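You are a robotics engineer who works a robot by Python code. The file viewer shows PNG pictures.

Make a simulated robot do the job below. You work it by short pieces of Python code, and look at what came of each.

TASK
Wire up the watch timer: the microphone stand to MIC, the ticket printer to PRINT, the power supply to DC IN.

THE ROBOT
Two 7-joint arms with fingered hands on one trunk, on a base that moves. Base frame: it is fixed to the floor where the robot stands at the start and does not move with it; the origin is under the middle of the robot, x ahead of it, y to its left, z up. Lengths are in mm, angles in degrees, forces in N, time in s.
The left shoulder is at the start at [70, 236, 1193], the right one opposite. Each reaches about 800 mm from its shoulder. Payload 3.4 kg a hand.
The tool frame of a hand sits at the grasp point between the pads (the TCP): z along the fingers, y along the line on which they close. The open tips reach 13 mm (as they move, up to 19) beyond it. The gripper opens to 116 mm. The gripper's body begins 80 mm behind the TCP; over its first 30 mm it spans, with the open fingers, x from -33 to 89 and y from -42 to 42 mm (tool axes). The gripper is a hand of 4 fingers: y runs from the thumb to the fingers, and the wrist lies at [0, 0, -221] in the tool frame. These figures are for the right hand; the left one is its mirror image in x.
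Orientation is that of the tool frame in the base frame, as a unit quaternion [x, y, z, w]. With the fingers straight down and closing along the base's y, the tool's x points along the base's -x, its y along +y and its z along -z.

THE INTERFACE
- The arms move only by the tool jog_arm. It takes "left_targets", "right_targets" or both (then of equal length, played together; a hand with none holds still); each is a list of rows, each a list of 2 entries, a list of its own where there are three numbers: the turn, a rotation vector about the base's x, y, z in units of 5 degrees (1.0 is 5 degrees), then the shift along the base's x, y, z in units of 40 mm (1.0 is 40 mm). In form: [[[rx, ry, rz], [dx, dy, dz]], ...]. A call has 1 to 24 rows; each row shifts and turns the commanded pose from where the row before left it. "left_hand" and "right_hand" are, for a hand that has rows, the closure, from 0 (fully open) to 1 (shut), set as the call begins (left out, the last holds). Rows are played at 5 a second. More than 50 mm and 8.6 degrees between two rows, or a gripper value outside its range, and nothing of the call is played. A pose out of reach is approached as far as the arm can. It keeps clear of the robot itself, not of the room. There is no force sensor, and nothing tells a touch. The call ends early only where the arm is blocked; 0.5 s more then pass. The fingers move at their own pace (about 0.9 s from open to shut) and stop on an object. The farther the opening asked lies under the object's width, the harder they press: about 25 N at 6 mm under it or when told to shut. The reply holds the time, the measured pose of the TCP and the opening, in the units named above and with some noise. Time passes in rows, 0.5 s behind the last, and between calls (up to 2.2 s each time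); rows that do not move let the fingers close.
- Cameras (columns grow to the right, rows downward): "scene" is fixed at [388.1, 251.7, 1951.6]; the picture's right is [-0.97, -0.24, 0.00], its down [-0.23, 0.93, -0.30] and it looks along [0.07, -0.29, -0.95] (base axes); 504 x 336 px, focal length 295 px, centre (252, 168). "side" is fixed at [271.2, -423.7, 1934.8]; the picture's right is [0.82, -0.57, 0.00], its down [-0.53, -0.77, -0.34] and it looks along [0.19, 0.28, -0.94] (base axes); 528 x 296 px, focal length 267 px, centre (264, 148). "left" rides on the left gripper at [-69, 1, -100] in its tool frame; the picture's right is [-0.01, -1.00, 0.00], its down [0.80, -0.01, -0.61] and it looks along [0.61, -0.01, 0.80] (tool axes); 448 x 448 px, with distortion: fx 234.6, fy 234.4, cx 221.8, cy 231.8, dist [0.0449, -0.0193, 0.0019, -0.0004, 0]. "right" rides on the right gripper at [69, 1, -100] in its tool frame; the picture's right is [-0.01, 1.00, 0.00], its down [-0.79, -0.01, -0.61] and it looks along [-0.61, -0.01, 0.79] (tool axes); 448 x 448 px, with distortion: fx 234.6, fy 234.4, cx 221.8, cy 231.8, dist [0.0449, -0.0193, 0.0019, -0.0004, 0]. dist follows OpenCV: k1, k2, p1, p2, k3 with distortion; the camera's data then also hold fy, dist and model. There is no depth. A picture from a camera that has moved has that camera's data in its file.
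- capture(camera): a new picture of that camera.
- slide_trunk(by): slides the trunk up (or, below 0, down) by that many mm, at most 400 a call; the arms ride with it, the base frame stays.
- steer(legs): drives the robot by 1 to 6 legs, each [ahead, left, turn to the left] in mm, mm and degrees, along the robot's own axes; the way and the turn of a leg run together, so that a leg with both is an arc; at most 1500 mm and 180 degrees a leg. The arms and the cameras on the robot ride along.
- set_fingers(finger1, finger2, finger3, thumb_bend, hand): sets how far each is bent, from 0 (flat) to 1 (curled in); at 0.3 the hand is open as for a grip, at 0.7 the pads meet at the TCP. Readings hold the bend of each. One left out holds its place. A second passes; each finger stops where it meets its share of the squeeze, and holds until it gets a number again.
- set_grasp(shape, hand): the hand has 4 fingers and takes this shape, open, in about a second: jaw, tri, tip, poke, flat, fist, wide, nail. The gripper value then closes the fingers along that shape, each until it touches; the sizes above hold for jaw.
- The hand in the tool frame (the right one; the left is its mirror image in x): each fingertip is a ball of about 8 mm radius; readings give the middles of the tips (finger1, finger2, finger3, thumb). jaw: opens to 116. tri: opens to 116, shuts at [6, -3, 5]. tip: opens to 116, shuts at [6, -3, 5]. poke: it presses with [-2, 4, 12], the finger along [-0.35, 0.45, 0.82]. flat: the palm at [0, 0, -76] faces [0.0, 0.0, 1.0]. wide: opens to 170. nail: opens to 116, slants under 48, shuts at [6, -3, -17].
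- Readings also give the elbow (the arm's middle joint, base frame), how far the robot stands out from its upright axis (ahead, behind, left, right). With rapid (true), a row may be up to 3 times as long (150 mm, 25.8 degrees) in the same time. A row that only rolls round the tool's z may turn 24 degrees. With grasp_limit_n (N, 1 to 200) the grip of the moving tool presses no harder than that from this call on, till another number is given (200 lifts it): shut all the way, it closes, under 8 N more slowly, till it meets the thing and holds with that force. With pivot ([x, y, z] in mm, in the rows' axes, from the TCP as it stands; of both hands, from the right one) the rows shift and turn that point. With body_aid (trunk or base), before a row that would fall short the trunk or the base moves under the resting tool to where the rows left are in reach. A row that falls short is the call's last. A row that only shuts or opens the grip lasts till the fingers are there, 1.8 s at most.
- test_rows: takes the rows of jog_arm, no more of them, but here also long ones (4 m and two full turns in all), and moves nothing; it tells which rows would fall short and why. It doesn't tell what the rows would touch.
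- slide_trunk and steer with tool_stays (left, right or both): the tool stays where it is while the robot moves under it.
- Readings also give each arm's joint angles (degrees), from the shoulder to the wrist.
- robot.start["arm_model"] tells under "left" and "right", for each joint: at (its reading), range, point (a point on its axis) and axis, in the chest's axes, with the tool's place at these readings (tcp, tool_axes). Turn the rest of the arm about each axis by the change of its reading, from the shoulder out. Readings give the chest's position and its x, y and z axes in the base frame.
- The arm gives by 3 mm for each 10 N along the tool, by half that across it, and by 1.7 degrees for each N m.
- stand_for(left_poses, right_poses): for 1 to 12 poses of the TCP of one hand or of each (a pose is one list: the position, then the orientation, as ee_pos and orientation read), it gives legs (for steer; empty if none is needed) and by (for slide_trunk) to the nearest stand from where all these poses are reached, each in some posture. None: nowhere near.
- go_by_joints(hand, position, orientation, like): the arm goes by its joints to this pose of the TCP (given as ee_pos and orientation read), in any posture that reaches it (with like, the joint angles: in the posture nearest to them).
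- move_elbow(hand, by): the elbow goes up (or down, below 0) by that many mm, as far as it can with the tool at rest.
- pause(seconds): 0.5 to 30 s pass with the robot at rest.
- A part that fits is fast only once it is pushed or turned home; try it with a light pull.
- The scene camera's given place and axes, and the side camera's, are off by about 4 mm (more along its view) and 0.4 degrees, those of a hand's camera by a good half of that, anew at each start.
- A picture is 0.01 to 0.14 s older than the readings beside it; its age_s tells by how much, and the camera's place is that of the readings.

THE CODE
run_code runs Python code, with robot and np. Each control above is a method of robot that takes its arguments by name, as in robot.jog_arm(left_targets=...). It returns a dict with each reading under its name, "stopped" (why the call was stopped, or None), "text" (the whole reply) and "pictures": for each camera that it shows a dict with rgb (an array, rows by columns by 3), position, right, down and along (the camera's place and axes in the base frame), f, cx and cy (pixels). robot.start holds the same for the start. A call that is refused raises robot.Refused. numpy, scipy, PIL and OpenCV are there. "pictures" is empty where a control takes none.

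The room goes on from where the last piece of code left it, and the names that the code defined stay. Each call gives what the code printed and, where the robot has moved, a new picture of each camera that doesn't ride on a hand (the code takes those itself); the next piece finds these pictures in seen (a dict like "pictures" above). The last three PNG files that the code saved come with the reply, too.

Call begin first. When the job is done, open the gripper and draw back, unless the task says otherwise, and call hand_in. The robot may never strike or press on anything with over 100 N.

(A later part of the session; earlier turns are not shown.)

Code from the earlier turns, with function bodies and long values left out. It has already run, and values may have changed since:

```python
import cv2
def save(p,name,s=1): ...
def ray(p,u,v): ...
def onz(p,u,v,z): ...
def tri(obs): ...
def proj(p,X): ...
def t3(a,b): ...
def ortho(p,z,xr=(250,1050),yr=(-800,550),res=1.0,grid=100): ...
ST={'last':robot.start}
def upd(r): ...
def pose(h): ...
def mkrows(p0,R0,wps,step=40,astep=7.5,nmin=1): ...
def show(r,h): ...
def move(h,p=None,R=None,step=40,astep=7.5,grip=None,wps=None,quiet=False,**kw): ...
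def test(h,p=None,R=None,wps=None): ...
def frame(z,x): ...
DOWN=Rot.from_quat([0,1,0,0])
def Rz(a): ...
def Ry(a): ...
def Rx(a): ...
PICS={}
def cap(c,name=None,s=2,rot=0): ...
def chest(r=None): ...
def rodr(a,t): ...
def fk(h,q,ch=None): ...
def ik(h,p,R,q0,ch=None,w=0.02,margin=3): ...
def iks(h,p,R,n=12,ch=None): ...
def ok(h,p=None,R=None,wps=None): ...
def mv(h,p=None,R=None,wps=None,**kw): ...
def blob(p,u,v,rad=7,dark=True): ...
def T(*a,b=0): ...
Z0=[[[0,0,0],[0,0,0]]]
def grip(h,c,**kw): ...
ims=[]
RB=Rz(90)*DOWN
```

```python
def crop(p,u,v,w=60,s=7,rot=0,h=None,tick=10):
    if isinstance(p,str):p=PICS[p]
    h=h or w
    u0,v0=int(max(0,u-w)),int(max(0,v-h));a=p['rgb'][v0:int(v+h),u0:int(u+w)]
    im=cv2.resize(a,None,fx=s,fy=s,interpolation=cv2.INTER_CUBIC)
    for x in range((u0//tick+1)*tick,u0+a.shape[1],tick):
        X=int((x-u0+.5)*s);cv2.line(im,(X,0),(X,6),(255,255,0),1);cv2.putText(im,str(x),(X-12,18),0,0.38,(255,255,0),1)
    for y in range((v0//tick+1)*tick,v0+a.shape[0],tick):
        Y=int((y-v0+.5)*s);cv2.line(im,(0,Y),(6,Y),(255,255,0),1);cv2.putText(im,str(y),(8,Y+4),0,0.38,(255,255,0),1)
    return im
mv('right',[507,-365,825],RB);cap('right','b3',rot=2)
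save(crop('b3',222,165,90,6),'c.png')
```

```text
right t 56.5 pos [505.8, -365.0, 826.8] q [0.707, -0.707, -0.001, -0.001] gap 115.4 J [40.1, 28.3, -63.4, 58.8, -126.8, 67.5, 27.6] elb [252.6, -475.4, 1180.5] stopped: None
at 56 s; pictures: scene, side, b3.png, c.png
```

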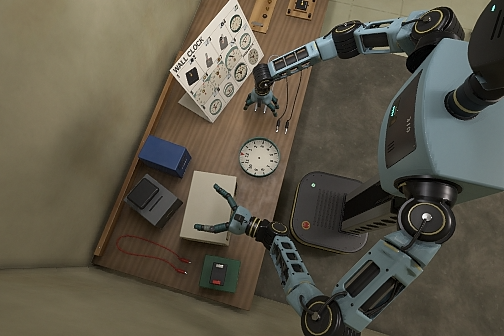

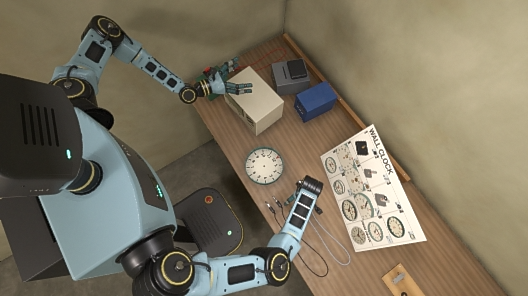

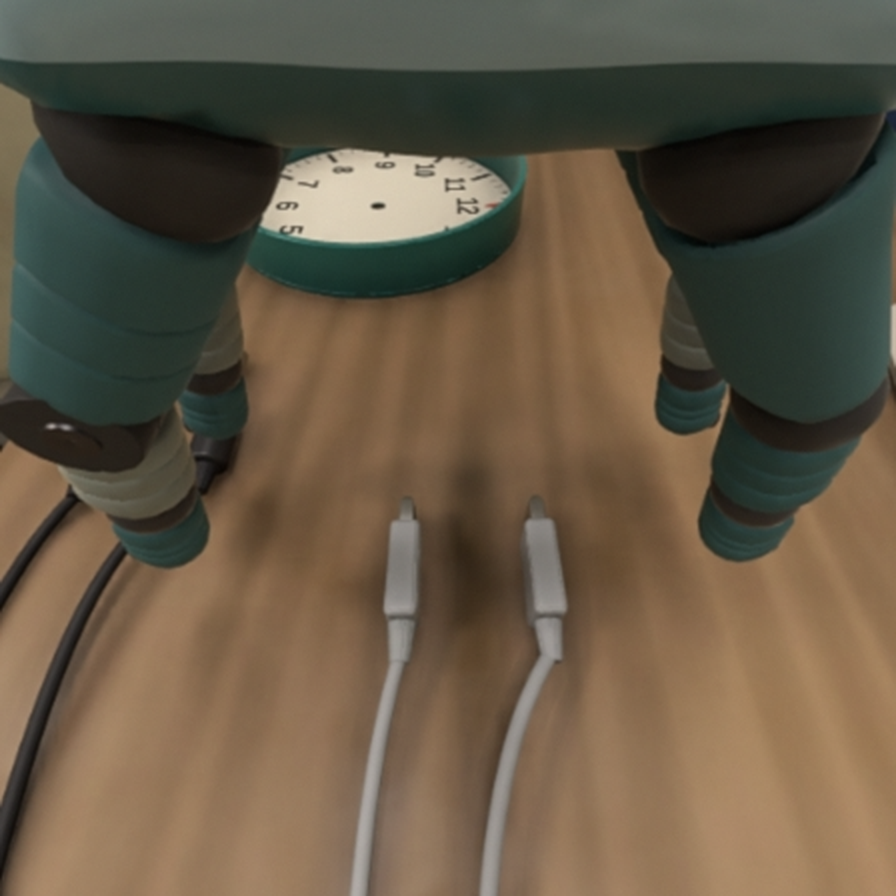

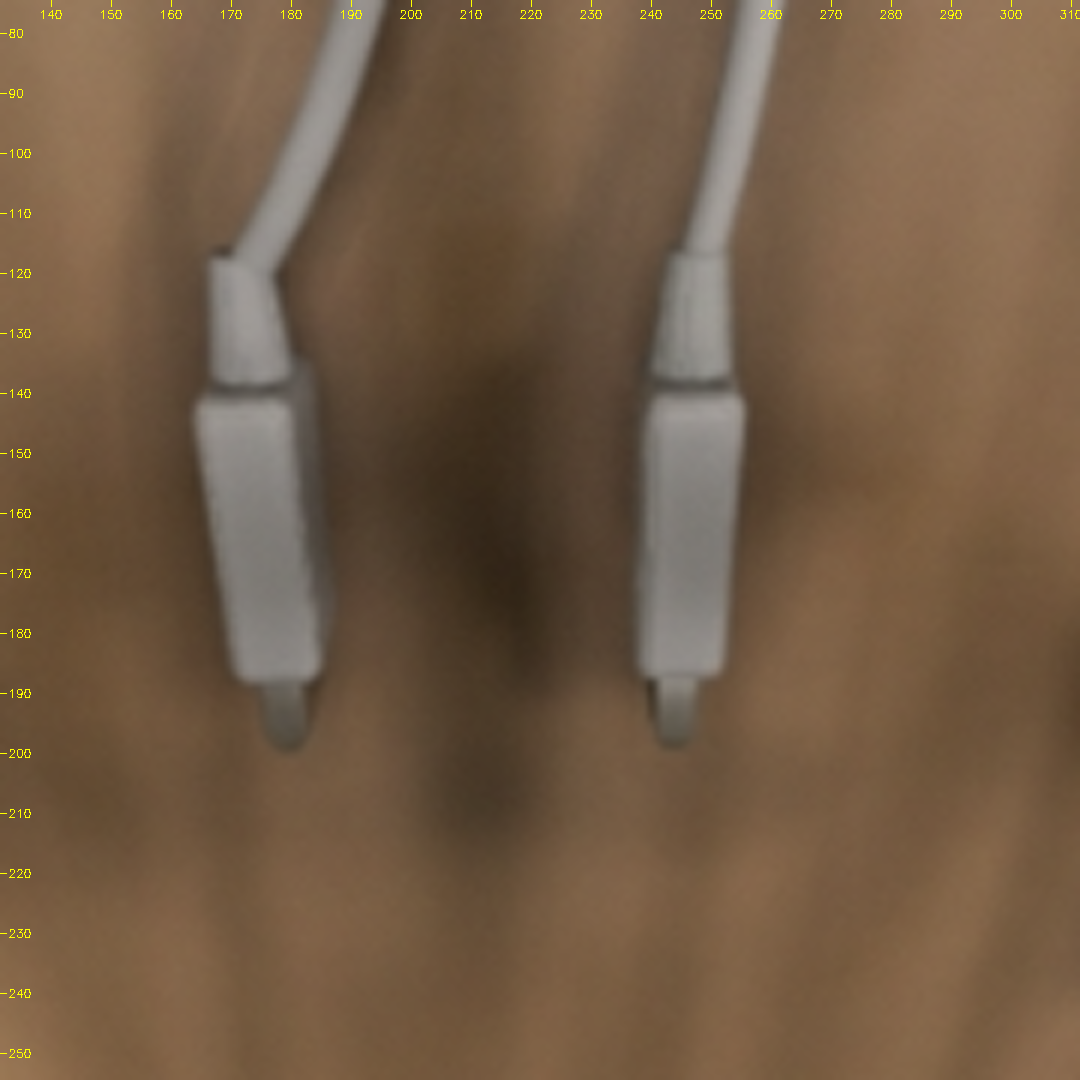

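```python
def U(n,X,Y): return (PICS[n],447-(X/2-.25),447-(Y/2-.25))
print('tipA',tri([U('b1',405,468),U('b2',324,435)]))
print('tipB',tri([U('b1',487,464),U('b2',422,431)]))
print('usb1 tip',tri([U('b1',702,625),U('b2',664,617),U('b3',407,498)]))
print('usb1 rear top',tri([U('b1',736,741),U('b2',703,767),U('b3',401,614)]))
print('usb1 front top',tri([U('b1',710,649),U('b2',676,647),U('b3',404,520)]))
print('usb2 rear top',tri([U('b1',862,740),U('b2',866,766),U('b3',550,613)]))
print('clock',tri([U('b1',545,300),U('b2',508,255),U('b3',378,206)]))
save(ortho(PICS['b2'],789,(350,560),(-420,-260),0.2,10),'o1.png')
save(ortho(PICS['b1'],789,(350,560),(-420,-260),0.2,10),'o2.png')
```

```text
tipA (array([ 378.9, -287.2,  789.4]), array([0.4, 0.4]))
tipB (array([ 417.9, -284.4,  787.9]), array([0.4, 0.4]))
usb1 tip (array([ 491.9, -359.8,  794.3]), array([0.4, 0.2, 0.3]))
usb1 rear top (array([ 491.7, -395.1,  792.7]), array([0.4, 0.5, 0.1]))
usb1 front top (array([ 491.6, -368.3,  796. ]), array([0.5, 0.4, 0.3]))
usb2 rear top (array([ 532.3, -395.2,  792.8]), array([0.5, 0.5, 0.1]))
clock (array([ 464. , -151.4,  781.4]), array([0.1, 0.5, 0.6]))
at 56 s; pictures: o1.png, o2.png
```

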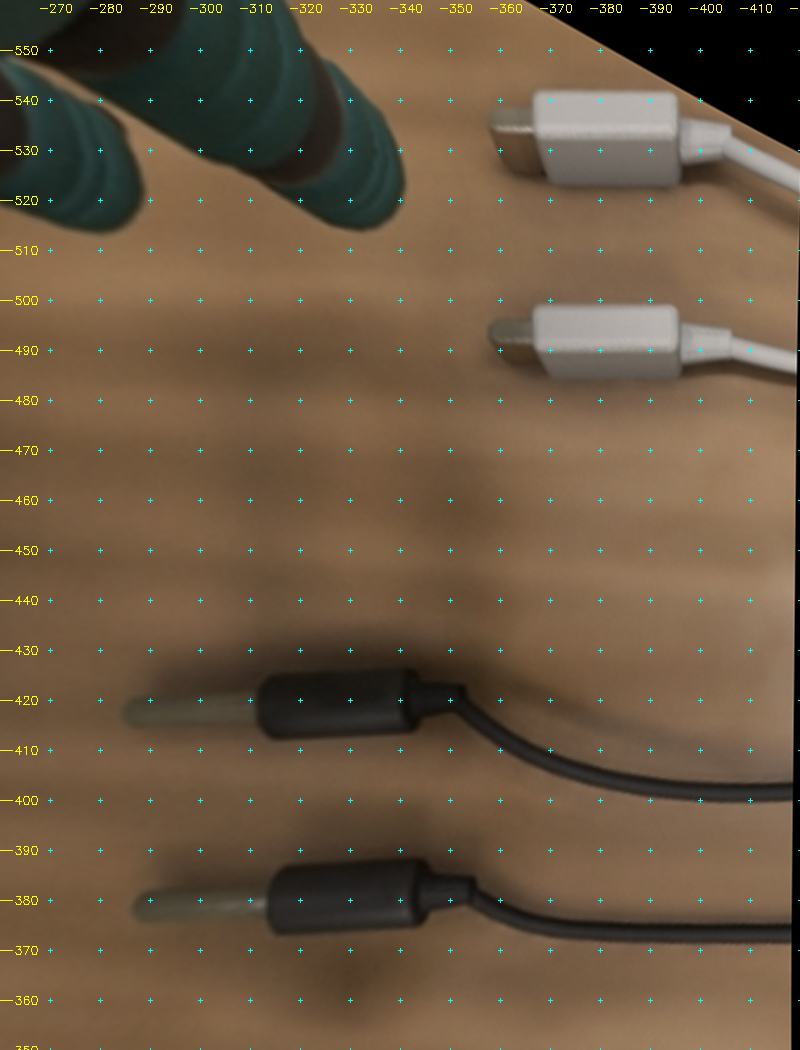

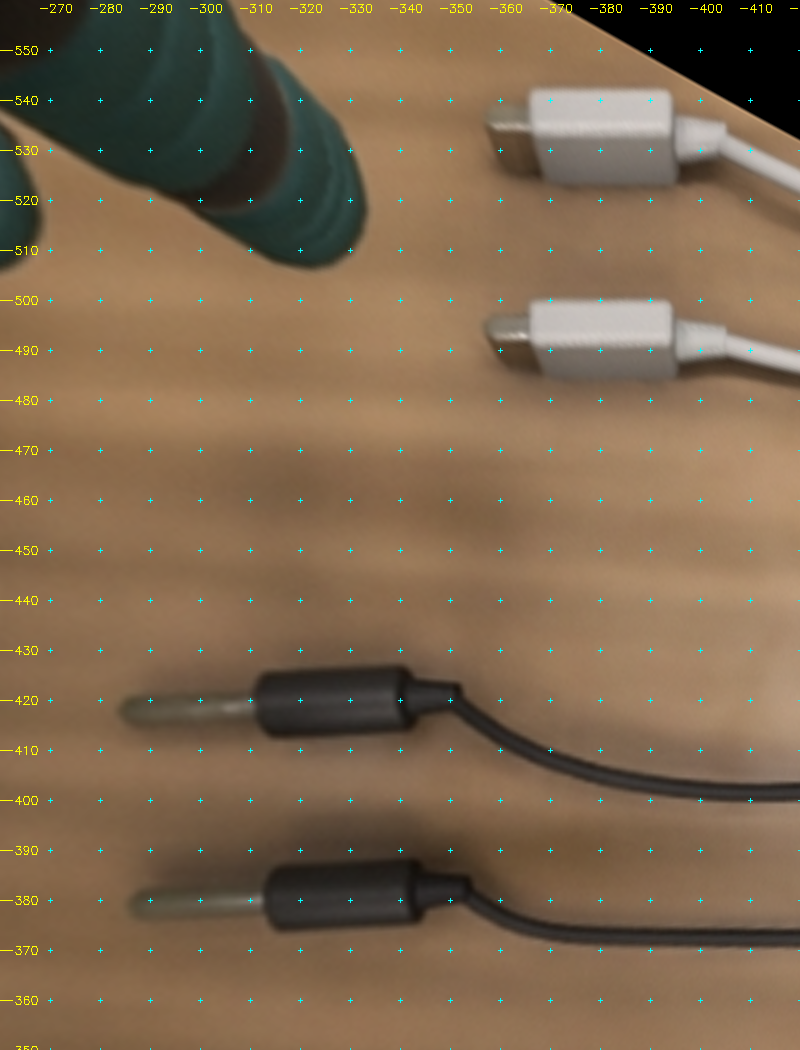

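```python
mv('right',[420,-350,830],Rz(92.5)*DOWN)
ps=[];qs=[]
for i in range(6):
    r=upd(robot.pause(seconds=0.5));ps.append(r['right_ee_pos']);qs.append(r['right_orientation'])
print(np.array(ps));print(qs)
cs=[cap('right') for i in range(4)]
for c in cs: print(c['position'],list(c['along']))
for c in (0.6,0.78,0.85,0.78):
    grip('right',c);r=upd(robot.pause(seconds=1));print('   ',r['right_finger_gap'],r['right_fingertips'])
print(r['text'])
```

```text
right t 57.8 pos [421.7, -351.0, 828.4] q [0.724, -0.69, -0.001, 0.001] gap 115.4 J [30.7, 40.6, -65.9, 85.3, -131.9, 69.1, 40.4] elb [201.2, -524.7, 1178.6] stopped: None
[[ 421.6 -351.1  828.7]
 [ 421.6 -351.   828.7]
 [ 421.6 -351.   828.7]
 [ 421.6 -351.   828.7]
 [ 421.6 -351.   828.7]
 [ 421.6 -351.   828.7]]
[[0.724, -0.69, 0.0, 0.001], [0.724, -0.69, 0.0, 0.001], [0.724, -0.69, 0.0, 0.001], [0.724, -0.69, 0.0, 0.001], [0.724, -0.69, 0.0, 0.001], [0.724, -0.69, 0.0, 0.001]]
[ 423.9 -418.3  931.6] [np.float64(-0.023), np.float64(0.6073), np.float64(-0.7941)]
[ 423.9 -418.3  931.6] [np.float64(-0.023), np.float64(0.6073), np.float64(-0.7941)]
[ 423.9 -418.3  931.6] [np.float64(-0.023), np.float64(0.6073), np.float64(-0.7941)]
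[ 423.9 -418.3  931.6] [np.float64(-0.023), np.float64(0.6073), np.float64(-0.7941)]
right grip 0.6 gap 45.4 [0.54, 0.55, 0.55, 0.54] [[19.7, 31.1, 5.5], [-18.9, 30.6, 5.0], [-18.9, -30.1, 5.2], [18.9, -30.9, 5.0]]
    45.7 [[19.7, 31.1, 5.5], [-18.9, 30.6, 5.0], [-19.0, -30.3, 5.0], [18.9, -30.9, 5.0]]
right grip 0.78 gap 24.7 [0.61, 0.62, 0.61, 0.61] [[19.3, 19.7, 5.0], [-18.8, 20.5, 4.4], [-19.8, -21.2, 4.7], [19.5, -21.7, 6.0]]
    24.8 [[19.6, 20.4, 5.3], [-18.8, 20.5, 4.4], [-19.8, -21.2, 4.7], [19.5, -21.7, 6.0]]
right grip 0.85 gap 16.0 [0.66, 0.66, 0.66, 0.64] [[19.8, 14.1, 4.0], [-18.8, 13.7, 4.0], [-19.2, -14.1, 4.1], [18.4, -15.3, 4.1]]
    17.1 [[18.8, 16.8, 5.0], [-18.7, 17.3, 4.9], [-19.3, -17.6, 4.7], [19.4, -16.2, 5.0]]
right grip 0.78 gap 24.7 [0.61, 0.61, 0.61, 0.61] [[19.7, 19.8, 4.7], [-18.7, 19.6, 4.6], [-19.1, -19.2, 5.3], [18.4, -22.3, 4.8]]
    25.0 [[18.8, 20.9, 4.3], [-19.3, 20.4, 5.0], [-19.1, -19.2, 5.3], [18.4, -22.3, 4.8]]
time_s: 69.5
left_ee_pos: [559.5, 135.3, 1052.2]
left_orientation: [0.061, 0.734, -0.058, 0.674]
left_finger_gap: 115.7
left_shape: jaw
left_bend: [0.3, 0.3, 0.3, 0.3]
left_fingertips: [[-18.2, 65.6, 5.5], [18.3, 65.9, 4.6], [19.1, -65.8, 4.5], [-18.8, -66.2, 4.8]]
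left_joint angles: [66.3, 62.2, -119.4, 104.4, 120.9, 57.3, 50.3]
left_elbow: [207.1, 339.1, 1291.0]
right_ee_pos: [421.6, -351.0, 828.7]
right_orientation: [0.724, -0.69, 0.0, 0.001]
right_finger_gap: 25.0
right_shape: jaw
right_bend: [0.61, 0.61, 0.61, 0.61]
right_fingertips: [[18.8, 20.9, 4.3], [-19.3, 20.4, 5.0], [-19.1, -19.2, 5.3], [18.4, -22.3, 4.8]]
right_joint angles: [30.7, 40.6, -65.9, 85.4, -132.0, 69.2, 40.5]
right_elbow: [201.2, -524.7, 1178.6]
trunk travel left (down, up): [-870.0, 70.0]
robot x, y, heading: [5.8, -130.6, 0.2]
stands out: [580.0, 263.0, 540.0, 469.0]
chest position: [10.6, -129.5, 1366.2]
chest axes: [[1.0, 0.0015, -0.0023], [-0.0015, 1.0, -0.0003], [0.0023, 0.0003, 1.0]]
at 70 s; pictures: scene, side
```

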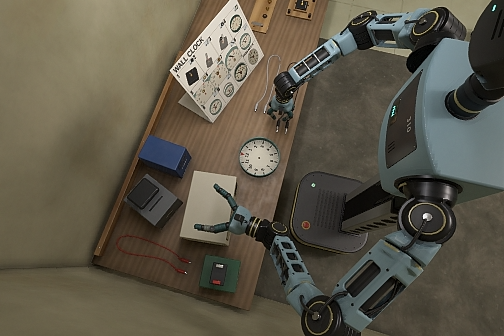

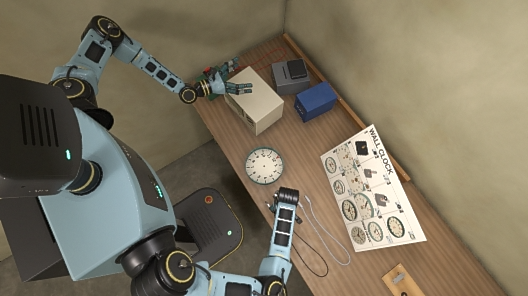

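```python
CMD={}
def sync(h): CMD[h]=pose(h)
sync('left');CMD['right']=(np.array([420.5,-350.3,829.5]),Rz(92.5)*DOWN)
def go(h,p=None,R=None,wps=None,d=None,step=40,astep=7.5,grip=None,check=True,quiet=False,hold=0,**kw):
    p0,R0=CMD[h]
    if d is not None:p=p0+np.array(d,float)
    wps=wps or [(p,R)]
    if check:
        t=robot.test_rows(**{h+'_targets':mkrows(p0,R0,wps,1e4,170)})
        if 'every row is in reach' not in t['text']:
            raise RuntimeError(t['text'].split('\n')[0])
    rows=mkrows(p0,R0,wps,step,astep)+Z0*hold
    for i in range(0,len(rows),24):
        a={h+'_targets':rows[i:i+24]}
        if grip is not None:a[h+'_hand']=grip
        r=upd(robot.jog_arm(**a,**kw))
        if r['stopped'] or 'short' in r['text']:
            print(r['text']);sync(h);raise RuntimeError('stopped')
    for p1,R1 in wps:
        if p1 is not None:p0=np.array(p1,float)
        if R1 is not None:R0=R1
    CMD[h]=(p0,R0)
    pm,Rm=pose(h)
    if not quiet: print(h,'t',r['time_s'],'cmd',p0,'meas-cmd',pm-p0,'rot',np.degrees((Rm*R0.inv()).as_rotvec()),'gap',r[h+'_finger_gap'],'J',np.round(r[h+'_joint angles']),'elb',np.round(r[h+'_elbow']))
    return r
def tips(h):
    p,R=pose(h);return p+R.apply(np.array(ST['last'][h+'_fingertips']))
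def mark(p,X,name,u=222,v=224,w=100,s=5,rad=8):
    im=crop(p,u,v,w,s);u0,v0=int(max(0,u-w)),int(max(0,v-w))
    for x in np.atleast_2d(X):
        a=proj(p,x)[0];dep=(x-p['position'])@p['along']
        c=(int((a[0]-u0+.5)*s),int((a[1]-v0+.5)*s))
        cv2.drawMarker(im,c,(255,0,0),0,8,1)
        if rad:cv2.circle(im,c,int(rad/dep*p['f']*s),(255,0,0),1)
    save(im,name)
p=cap('right','b4',rot=2)
mark(p,tips('right'),'c.png')
save(ortho(p,786.5,(380,460),(-400,-270),0.15,10),'o1.png')
```

```text
at 70 s; pictures: b4.png, c.png, o1.png
```

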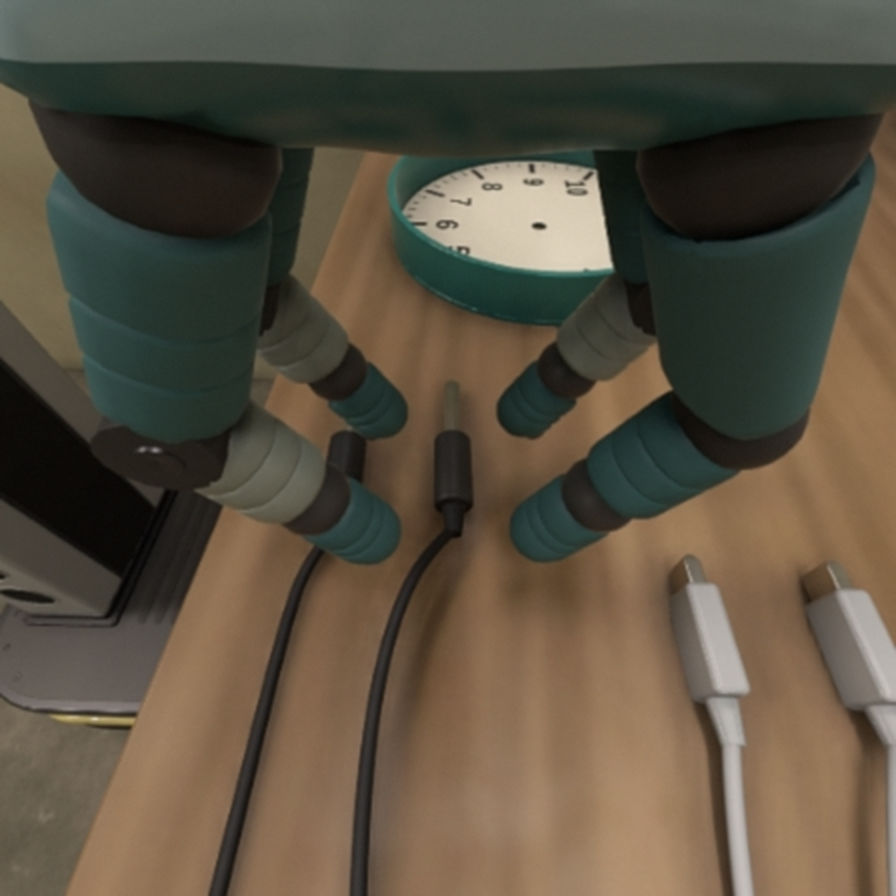

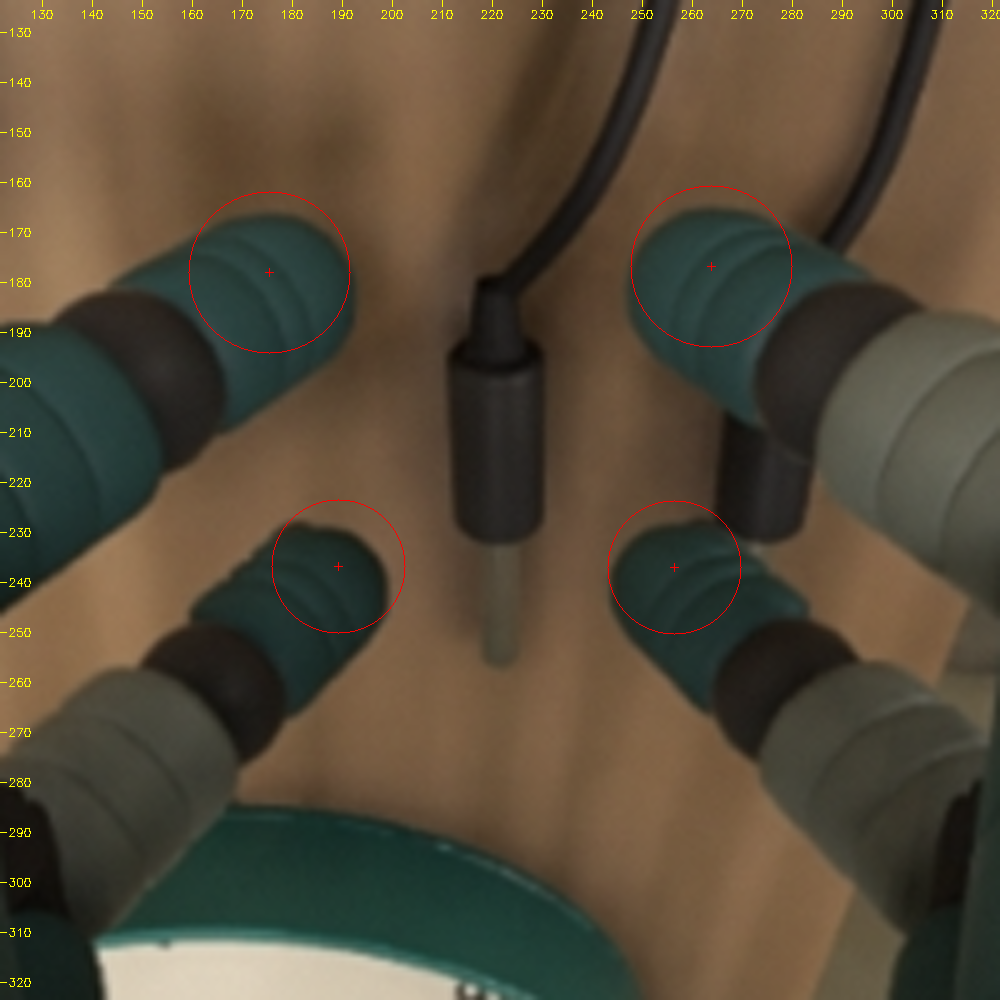

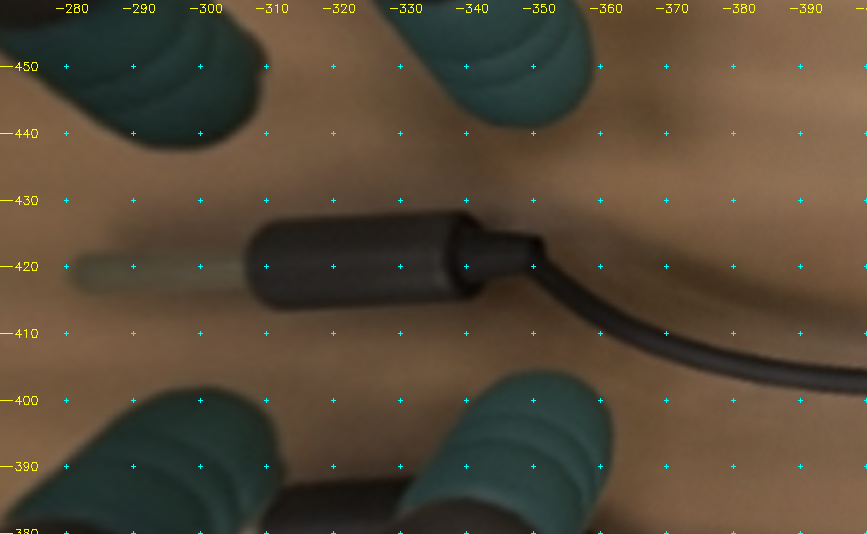

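```python
def fingers(h,**kw):
    r=upd(robot.set_fingers(hand=h,**kw));print(h,'gap',r[h+'_finger_gap'],r[h+'_bend'],r[h+'_fingertips']);return r
fingers('right',finger1=0.55,thumb_bend=0.55)
go('right',d=[0.3,2,-25],step=15)
p=cap('right','b5',rot=2)
for i in range(5):
    go('right',d=[0,0,-2]);print(ST['last']['right_fingertips'])
p=cap('right','b6',rot=2)
mark(p,tips('right'),'c.png')
```

```text
right gap 44.4 [0.55, 0.61, 0.61, 0.55] [[18.8, 29.8, 5.1], [-19.3, 20.4, 5.0], [-19.1, -19.2, 5.3], [19.1, -30.5, 4.8]]
right t 71.4 cmd [ 420.8 -348.3  804.5] meas-cmd [0.  0.7 1.7] rot [-0.1  0.1  0.3] gap 44.3 J [  30.   37.  -67.   79. -133.   66.   39.] elb [ 204. -511. 1167.]
right t 71.9 cmd [ 420.8 -348.3  802.5] meas-cmd [0.7 1.6 1.2] rot [-0.1  0.1  0.3] gap 44.3 J [  30.   37.  -67.   79. -133.   66.   39.] elb [ 204. -513. 1168.]
[[18.8, 29.8, 5.1], [-19.3, 20.4, 5.0], [-19.6, -20.6, 5.2], [19.1, -30.5, 4.8]]
right t 72.4 cmd [ 420.8 -348.3  800.5] meas-cmd [0.2 1.3 0.5] rot [-0.   0.2  0.3] gap 44.3 J [  30.   37.  -67.   78. -133.   65.   38.] elb [ 204. -510. 1167.]
[[18.8, 29.8, 5.1], [-19.3, 20.4, 5.0], [-19.6, -20.6, 5.2], [19.1, -30.5, 4.8]]
right t 73.0 cmd [ 420.8 -348.3  798.5] meas-cmd [1.  0.8 0.6] rot [-0.1  0.1  0.1] gap 44.3 J [  30.   37.  -67.   78. -133.   65.   38.] elb [ 203. -508. 1168.]
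[[18.8, 29.8, 5.1], [-19.3, 20.4, 5.0], [-19.6, -20.6, 5.2], [19.1, -30.5, 4.8]]
right t 73.8 cmd [ 420.8 -348.3  796.5] meas-cmd [1.  1.8 1.8] rot [-0.1  0.1  0.1] gap 44.3 J [  30.   36.  -67.   77. -133.   65.   38.] elb [ 205. -506. 1166.]
[[18.8, 29.8, 5.1], [-19.3, 20.4, 5.0], [-19.6, -20.6, 5.2], [19.1, -30.5, 4.8]]
right t 74.3 cmd [ 420.8 -348.3  794.5] meas-cmd [1.3 0.8 2.5] rot [-0.1  0.1  0.1] gap 44.3 J [  30.   36.  -67.   77. -133.   64.   38.] elb [ 203. -505. 1165.]
[[18.8, 29.8, 5.1], [-19.3, 20.4, 5.0], [-19.6, -20.6, 5.2], [19.1, -30.5, 4.8]]
at 74 s; pictures: scene, side, b5.png, b6.png, c.png
```

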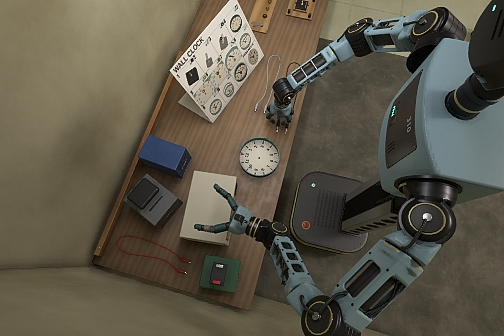

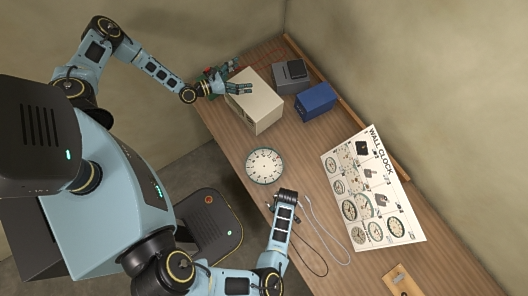

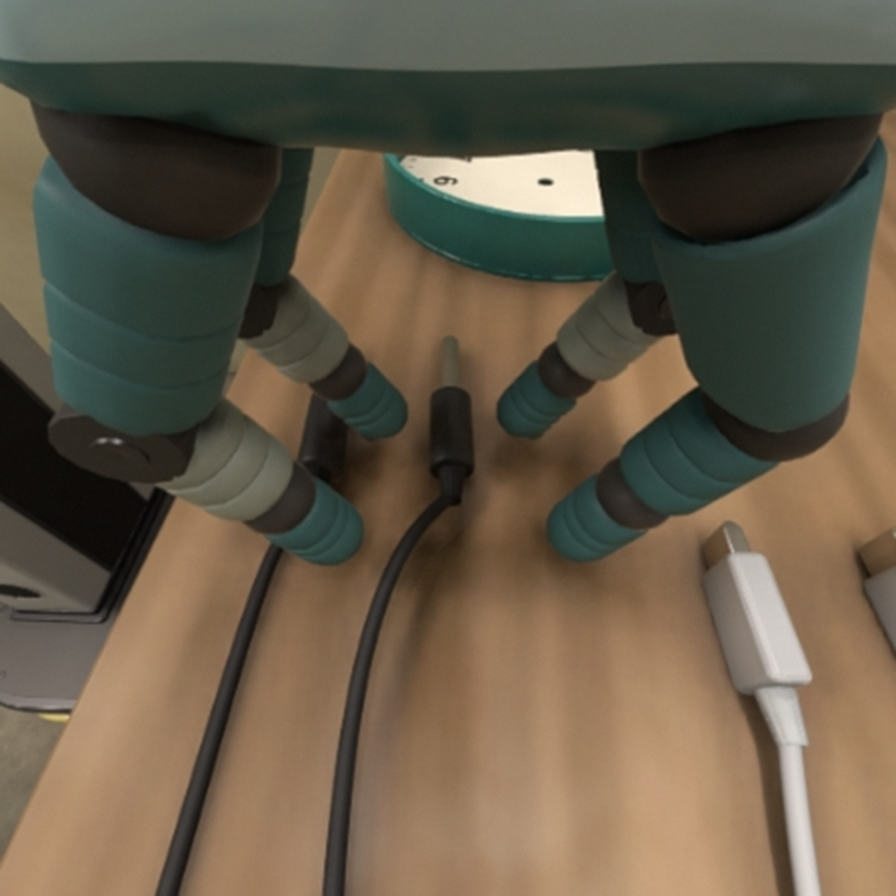

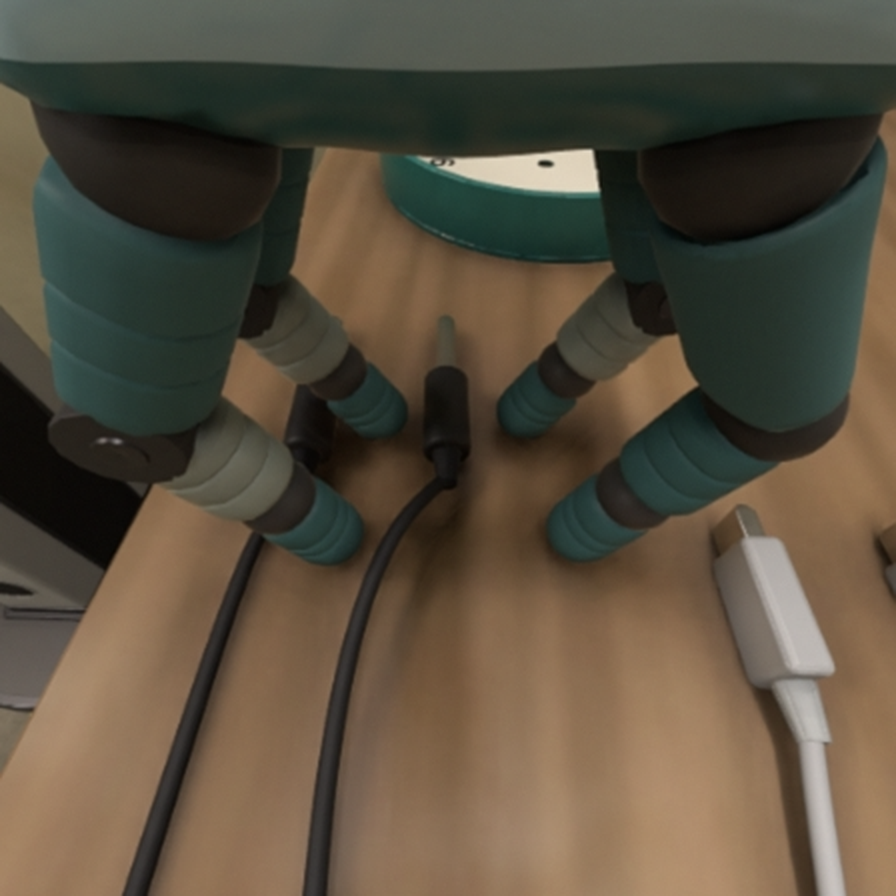

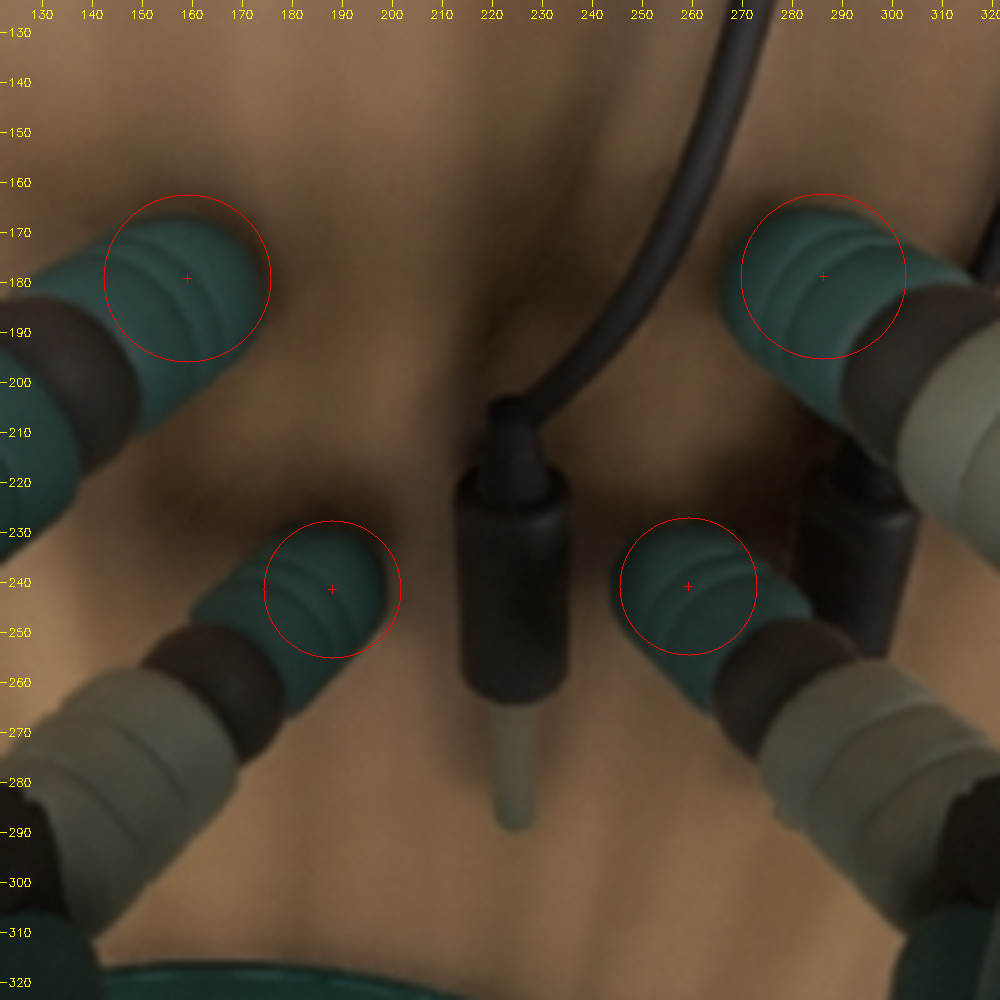

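```python
def gray(p): return cv2.cvtColor(p['rgb'] if isinstance(p,dict) else p,cv2.COLOR_RGB2GRAY).astype(np.float32)
def track(a,b,u,v,w=15,h=None,sr=25):
    h=h or w;A=gray(a);B=gray(b);u=int(round(u));v=int(round(v))
    t=A[v-h:v+h+1,u-w:u+w+1]
    v0,u0=max(0,v-h-sr),max(0,u-w-sr)
    S=B[v0:v+h+sr+1,u0:u+w+sr+1]
    m=cv2.matchTemplate(S,t,cv2.TM_CCOEFF_NORMED);j,i=np.unravel_index(m.argmax(),m.shape)
    def sub(a,b,c): return 0.5*(a-c)/(a-2*b+c)
    dx=sub(*m[j,i-1:i+2]) if 0<i<m.shape[1]-1 else 0;dy=sub(*m[j-1:j+2,i]) if 0<j<m.shape[0]-1 else 0
    return np.array([u0+i+dx+w-u,v0+j+dy+h-v]),m.max()
np.set_printoptions(precision=2)
p0=cap('right')
for i in range(4):
    go('right',d=[-0.3 if i<3 else 0,0,-1],hold=2)
    p=cap('right');print(track(p0,p,224,262,18,32),track(p0,p,186,240,14),ST['last']['right_fingertips'])
PICS['b7']=p;save(crop(p,222,230,100,5),'c.png')
```

```text
right t 74.9 cmd [ 420.5 -348.3  793.5] meas-cmd [ 1.8 -0.2 -0.2] rot [-0.08  0.08  0.09] gap 44.3 J [  30.   36.  -67.   76. -133.   64.   38.] elb [ 202. -503. 1164.]
(array([-0.16,  2.11]), np.float32(0.99799186)) (array([0.17, 0.24]), np.float32(0.98214805)) [[18.8, 29.8, 5.1], [-19.3, 20.4, 5.0], [-18.9, -19.9, 5.1], [19.1, -30.5, 4.8]]
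right t 75.6 cmd [ 420.2 -348.3  792.5] meas-cmd [1.2 0.6 2.8] rot [-0.   -0.    0.09] gap 44.3 J [  30.   36.  -67.   76. -133.   64.   38.] elb [ 206. -504. 1165.]
(array([-1.64,  2.14]), np.float32(0.99659336)) (array([-0.59,  0.37]), np.float32(0.9688406)) [[18.8, 29.8, 5.1], [-18.7, 19.7, 5.3], [-19.8, -21.1, 5.3], [19.1, -30.5, 4.8]]
right t 76.6 cmd [ 419.9 -348.3  791.5] meas-cmd [1.  0.6 3.7] rot [ 0.17 -0.16  0.09] gap 44.9 J [  30.   36.  -67.   77. -133.   64.   38.] elb [ 205. -507. 1165.]
(array([-2.28,  2.29]), np.float32(0.9958308)) (array([-1.23,  0.15]), np.float32(0.971358)) [[20.1, 30.3, 4.7], [-18.7, 19.7, 5.3], [-19.8, -21.1, 5.3], [19.1, -30.5, 4.8]]
right t 77.7 cmd [ 419.9 -348.3  790.5] meas-cmd [1.1 0.7 4.6] rot [0.16 0.   0.09] gap 44.1 J [  30.   36.  -67.   76. -133.   64.   38.] elb [ 204. -504. 1163.]
(array([-2.14,  2.34]), np.float32(0.996321)) (array([-1.06,  0.33]), np.float32(0.9721556)) [[19.1, 28.3, 5.9], [-18.7, 19.7, 5.3], [-19.8, -21.1, 5.3], [19.1, -30.5, 4.8]]
at 78 s; pictures: scene, side, c.png
```

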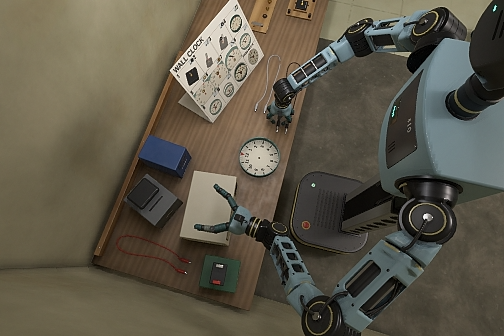

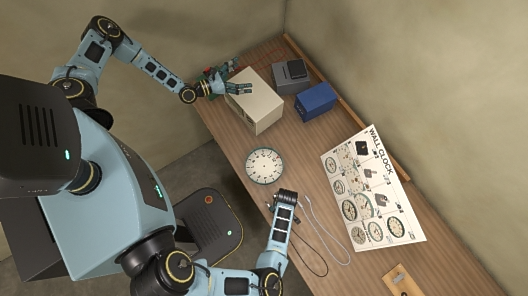

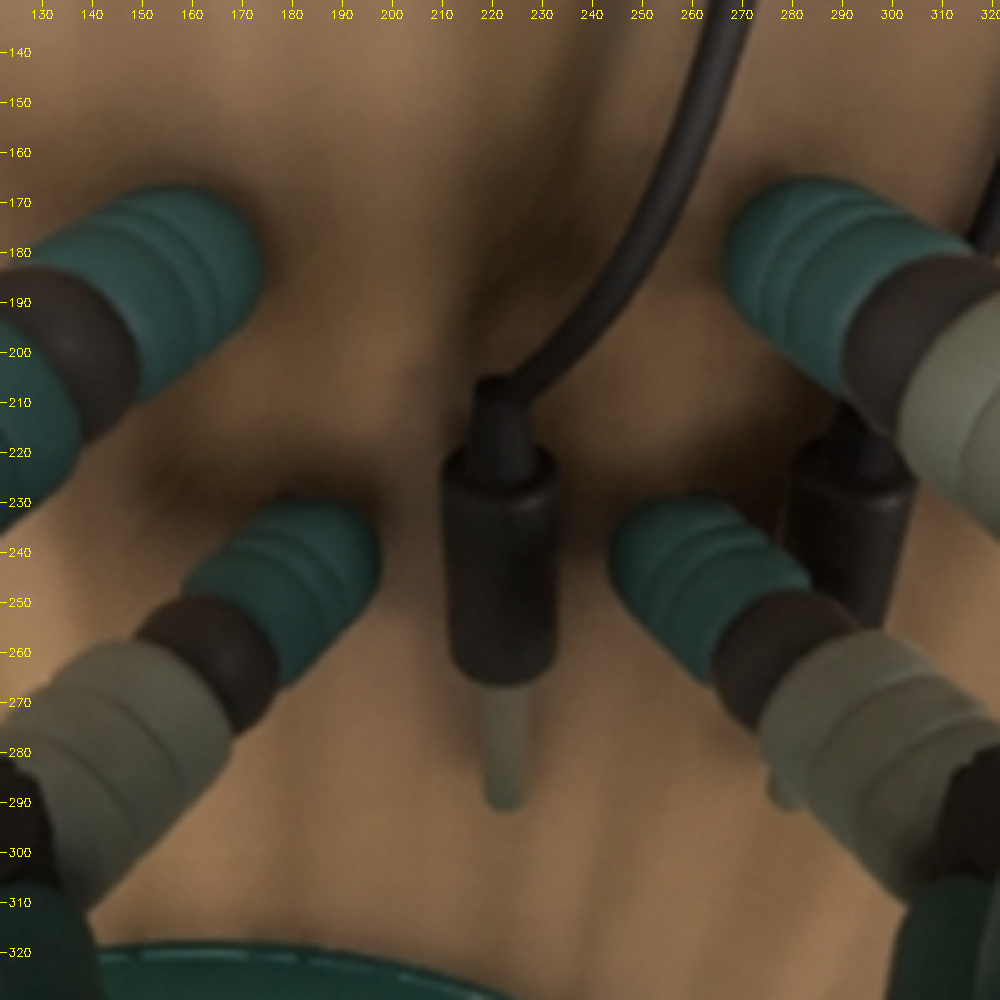

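```python
go('right',d=[0,0,3.4],hold=1)
fingers('right',finger2=0.8,finger3=0.8)
p1=cap('right','b8')
go('right',d=[0,0,24],step=8,hold=2);print(ST['last']['right_fingertips'])
p2=cap('right','b9')
save(np.hstack([crop(p1,222,230,75,5),crop(p2,222,230,75,5)]),'c.png')
```

```text
right t 78.5 cmd [ 419.9 -348.3  793.9] meas-cmd [1.  0.8 1.6] rot [-0.   -0.    0.25] gap 44.8 J [  30.   36.  -67.   77. -133.   64.   38.] elb [ 204. -503. 1164.]
right gap 44.8 [0.55, 0.68, 0.68, 0.55] [[19.2, 30.2, 4.8], [-18.6, 11.8, 3.2], [-18.5, -12.4, 2.7], [19.1, -30.5, 4.8]]
right t 80.7 cmd [ 419.9 -348.3  817.9] meas-cmd [ 0.1 -1.   0.8] rot [0.08 0.08 0.18] gap 44.8 J [  30.   39.  -66.   83. -133.   68.   40.] elb [ 204. -519. 1174.]
[[19.2, 30.2, 4.8], [-18.6, 11.8, 3.2], [-18.5, -12.4, 2.7], [19.1, -30.5, 4.8]]
at 81 s; pictures: scene, side, b8.png, b9.png, c.png
```

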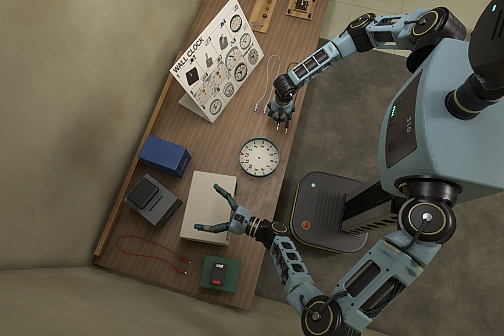

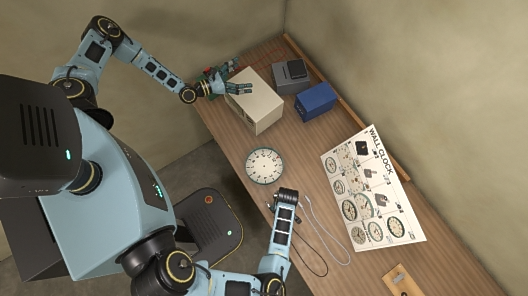

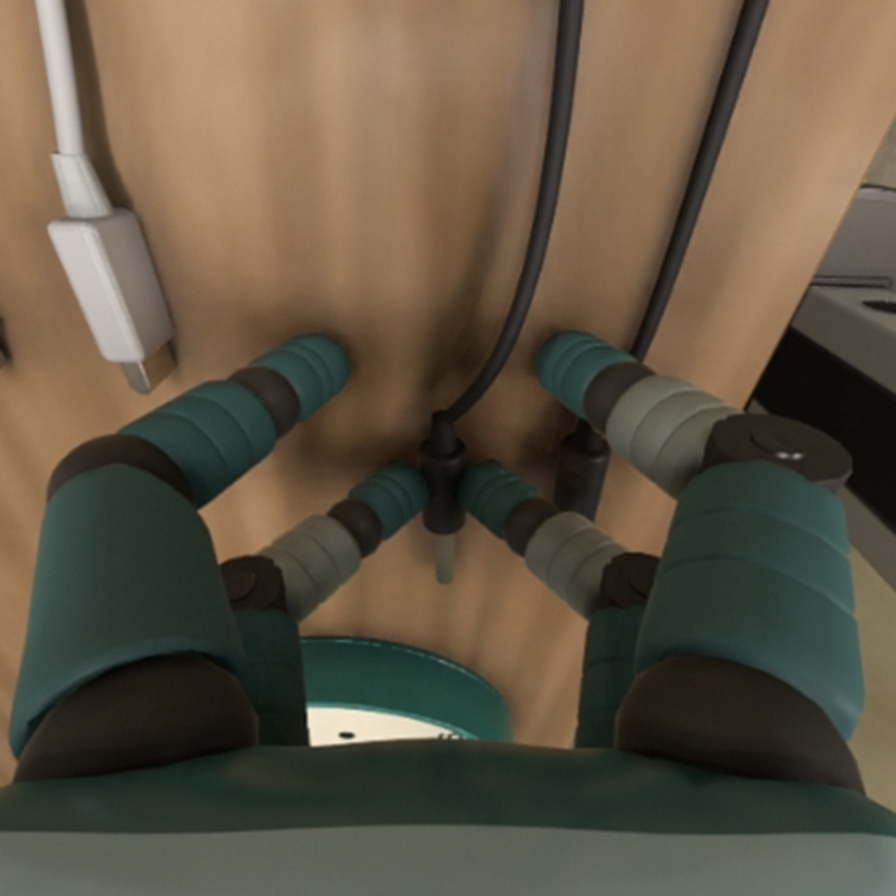

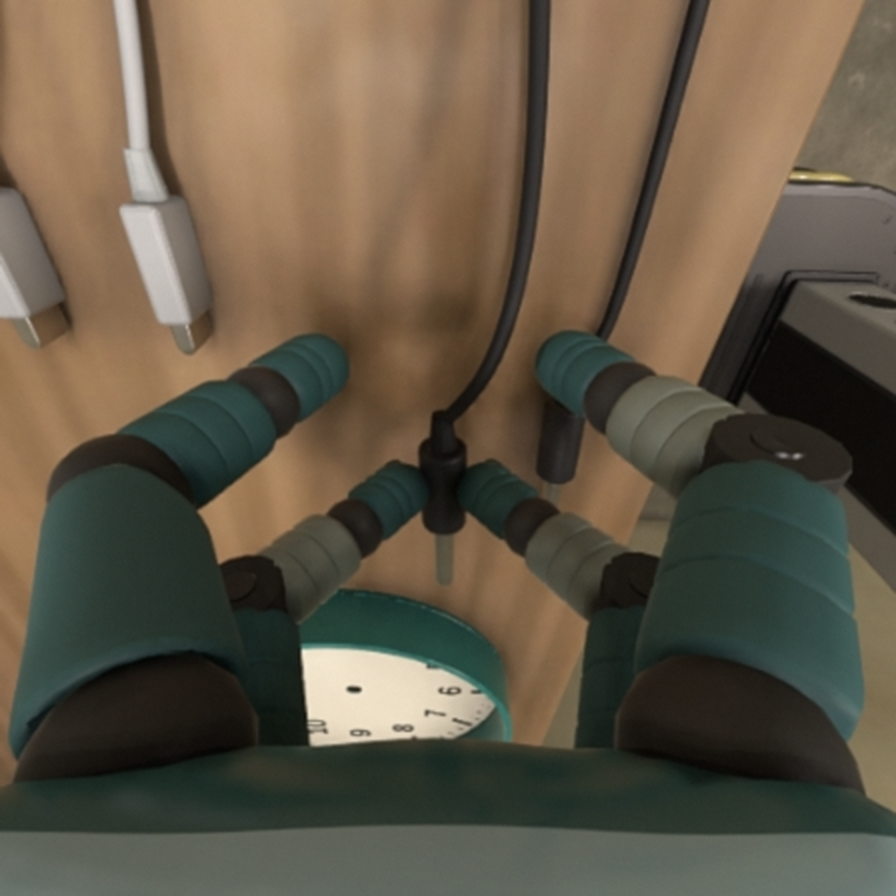

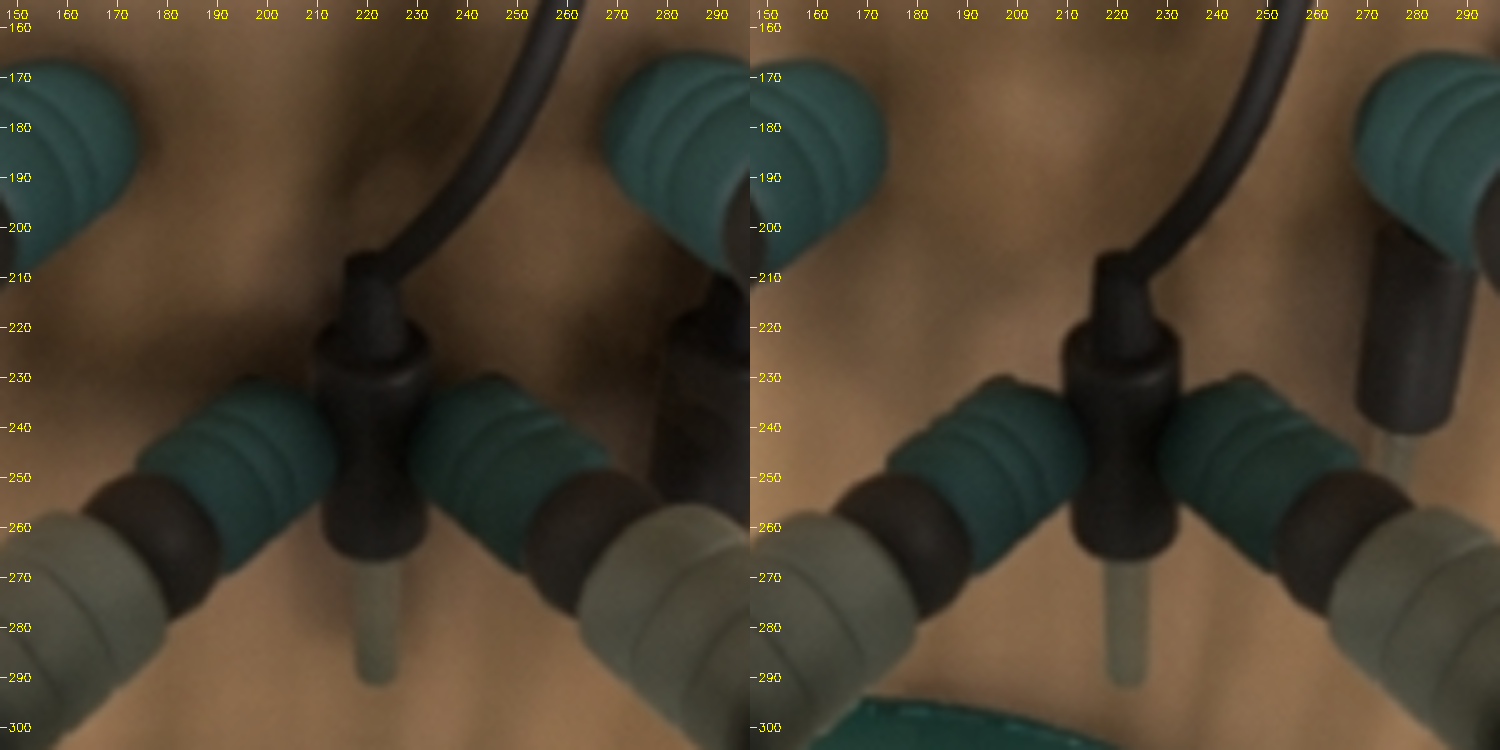

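```python
np.set_printoptions(precision=1)
sync('left')
go('left',[400,130,1050],Ry(-90)*DOWN)
r=upd(robot.move_elbow(hand='left',by=-200));show(r,'left')
q=np.array([-25,8,0,100,0,0,0.]);
for q in ([-25,8,0,100,90,0,0.],[-25,8,0,60,90,0,0.],[-10,8,0,25,90,0,0.]):
    p,R,pts=fk('left',q);print(p,R[:,2],R[:,0],pts[3],pts[5])
```

```text
left t 82.9 cmd [ 400.  130. 1050.] meas-cmd [ 0.9 -1.3 -2.8] rot [ 0.2  0.1 -0.2] gap 115.7 J [  48.   66. -123.  122.  111.   89.   39.] elb [ 162.  346. 1262.]
left t 85.4 pos [400.8, 129.0, 1047.0] q [0.001, 0.709, 0.0, 0.705] gap 115.7 J [-43.4, 40.1, -16.2, 122.2, 77.7, 39.8, 35.2] elb [-49.3, 273.8, 1188.7] stopped: None
[486.8 137.7 941.6] [ 1.  -0.  -0.3] [-0.3  0.1 -1. ] [ -12.7  145.9 1105.5] [273.  142.8 999.1]
[266.2 185.6 661.7] [ 0.6  0.1 -0.8] [-0.8  0.1 -0.6] [ -12.7  145.9 1105.5] [138.6 170.3 842. ]
[166.1 213.2 581.6] [ 0.3  0.1 -1. ] [-1.   0.1 -0.3] [  57.   146.  1091.5] [108.3 185.5 793.6]
at 85 s; pictures: scene, side
```

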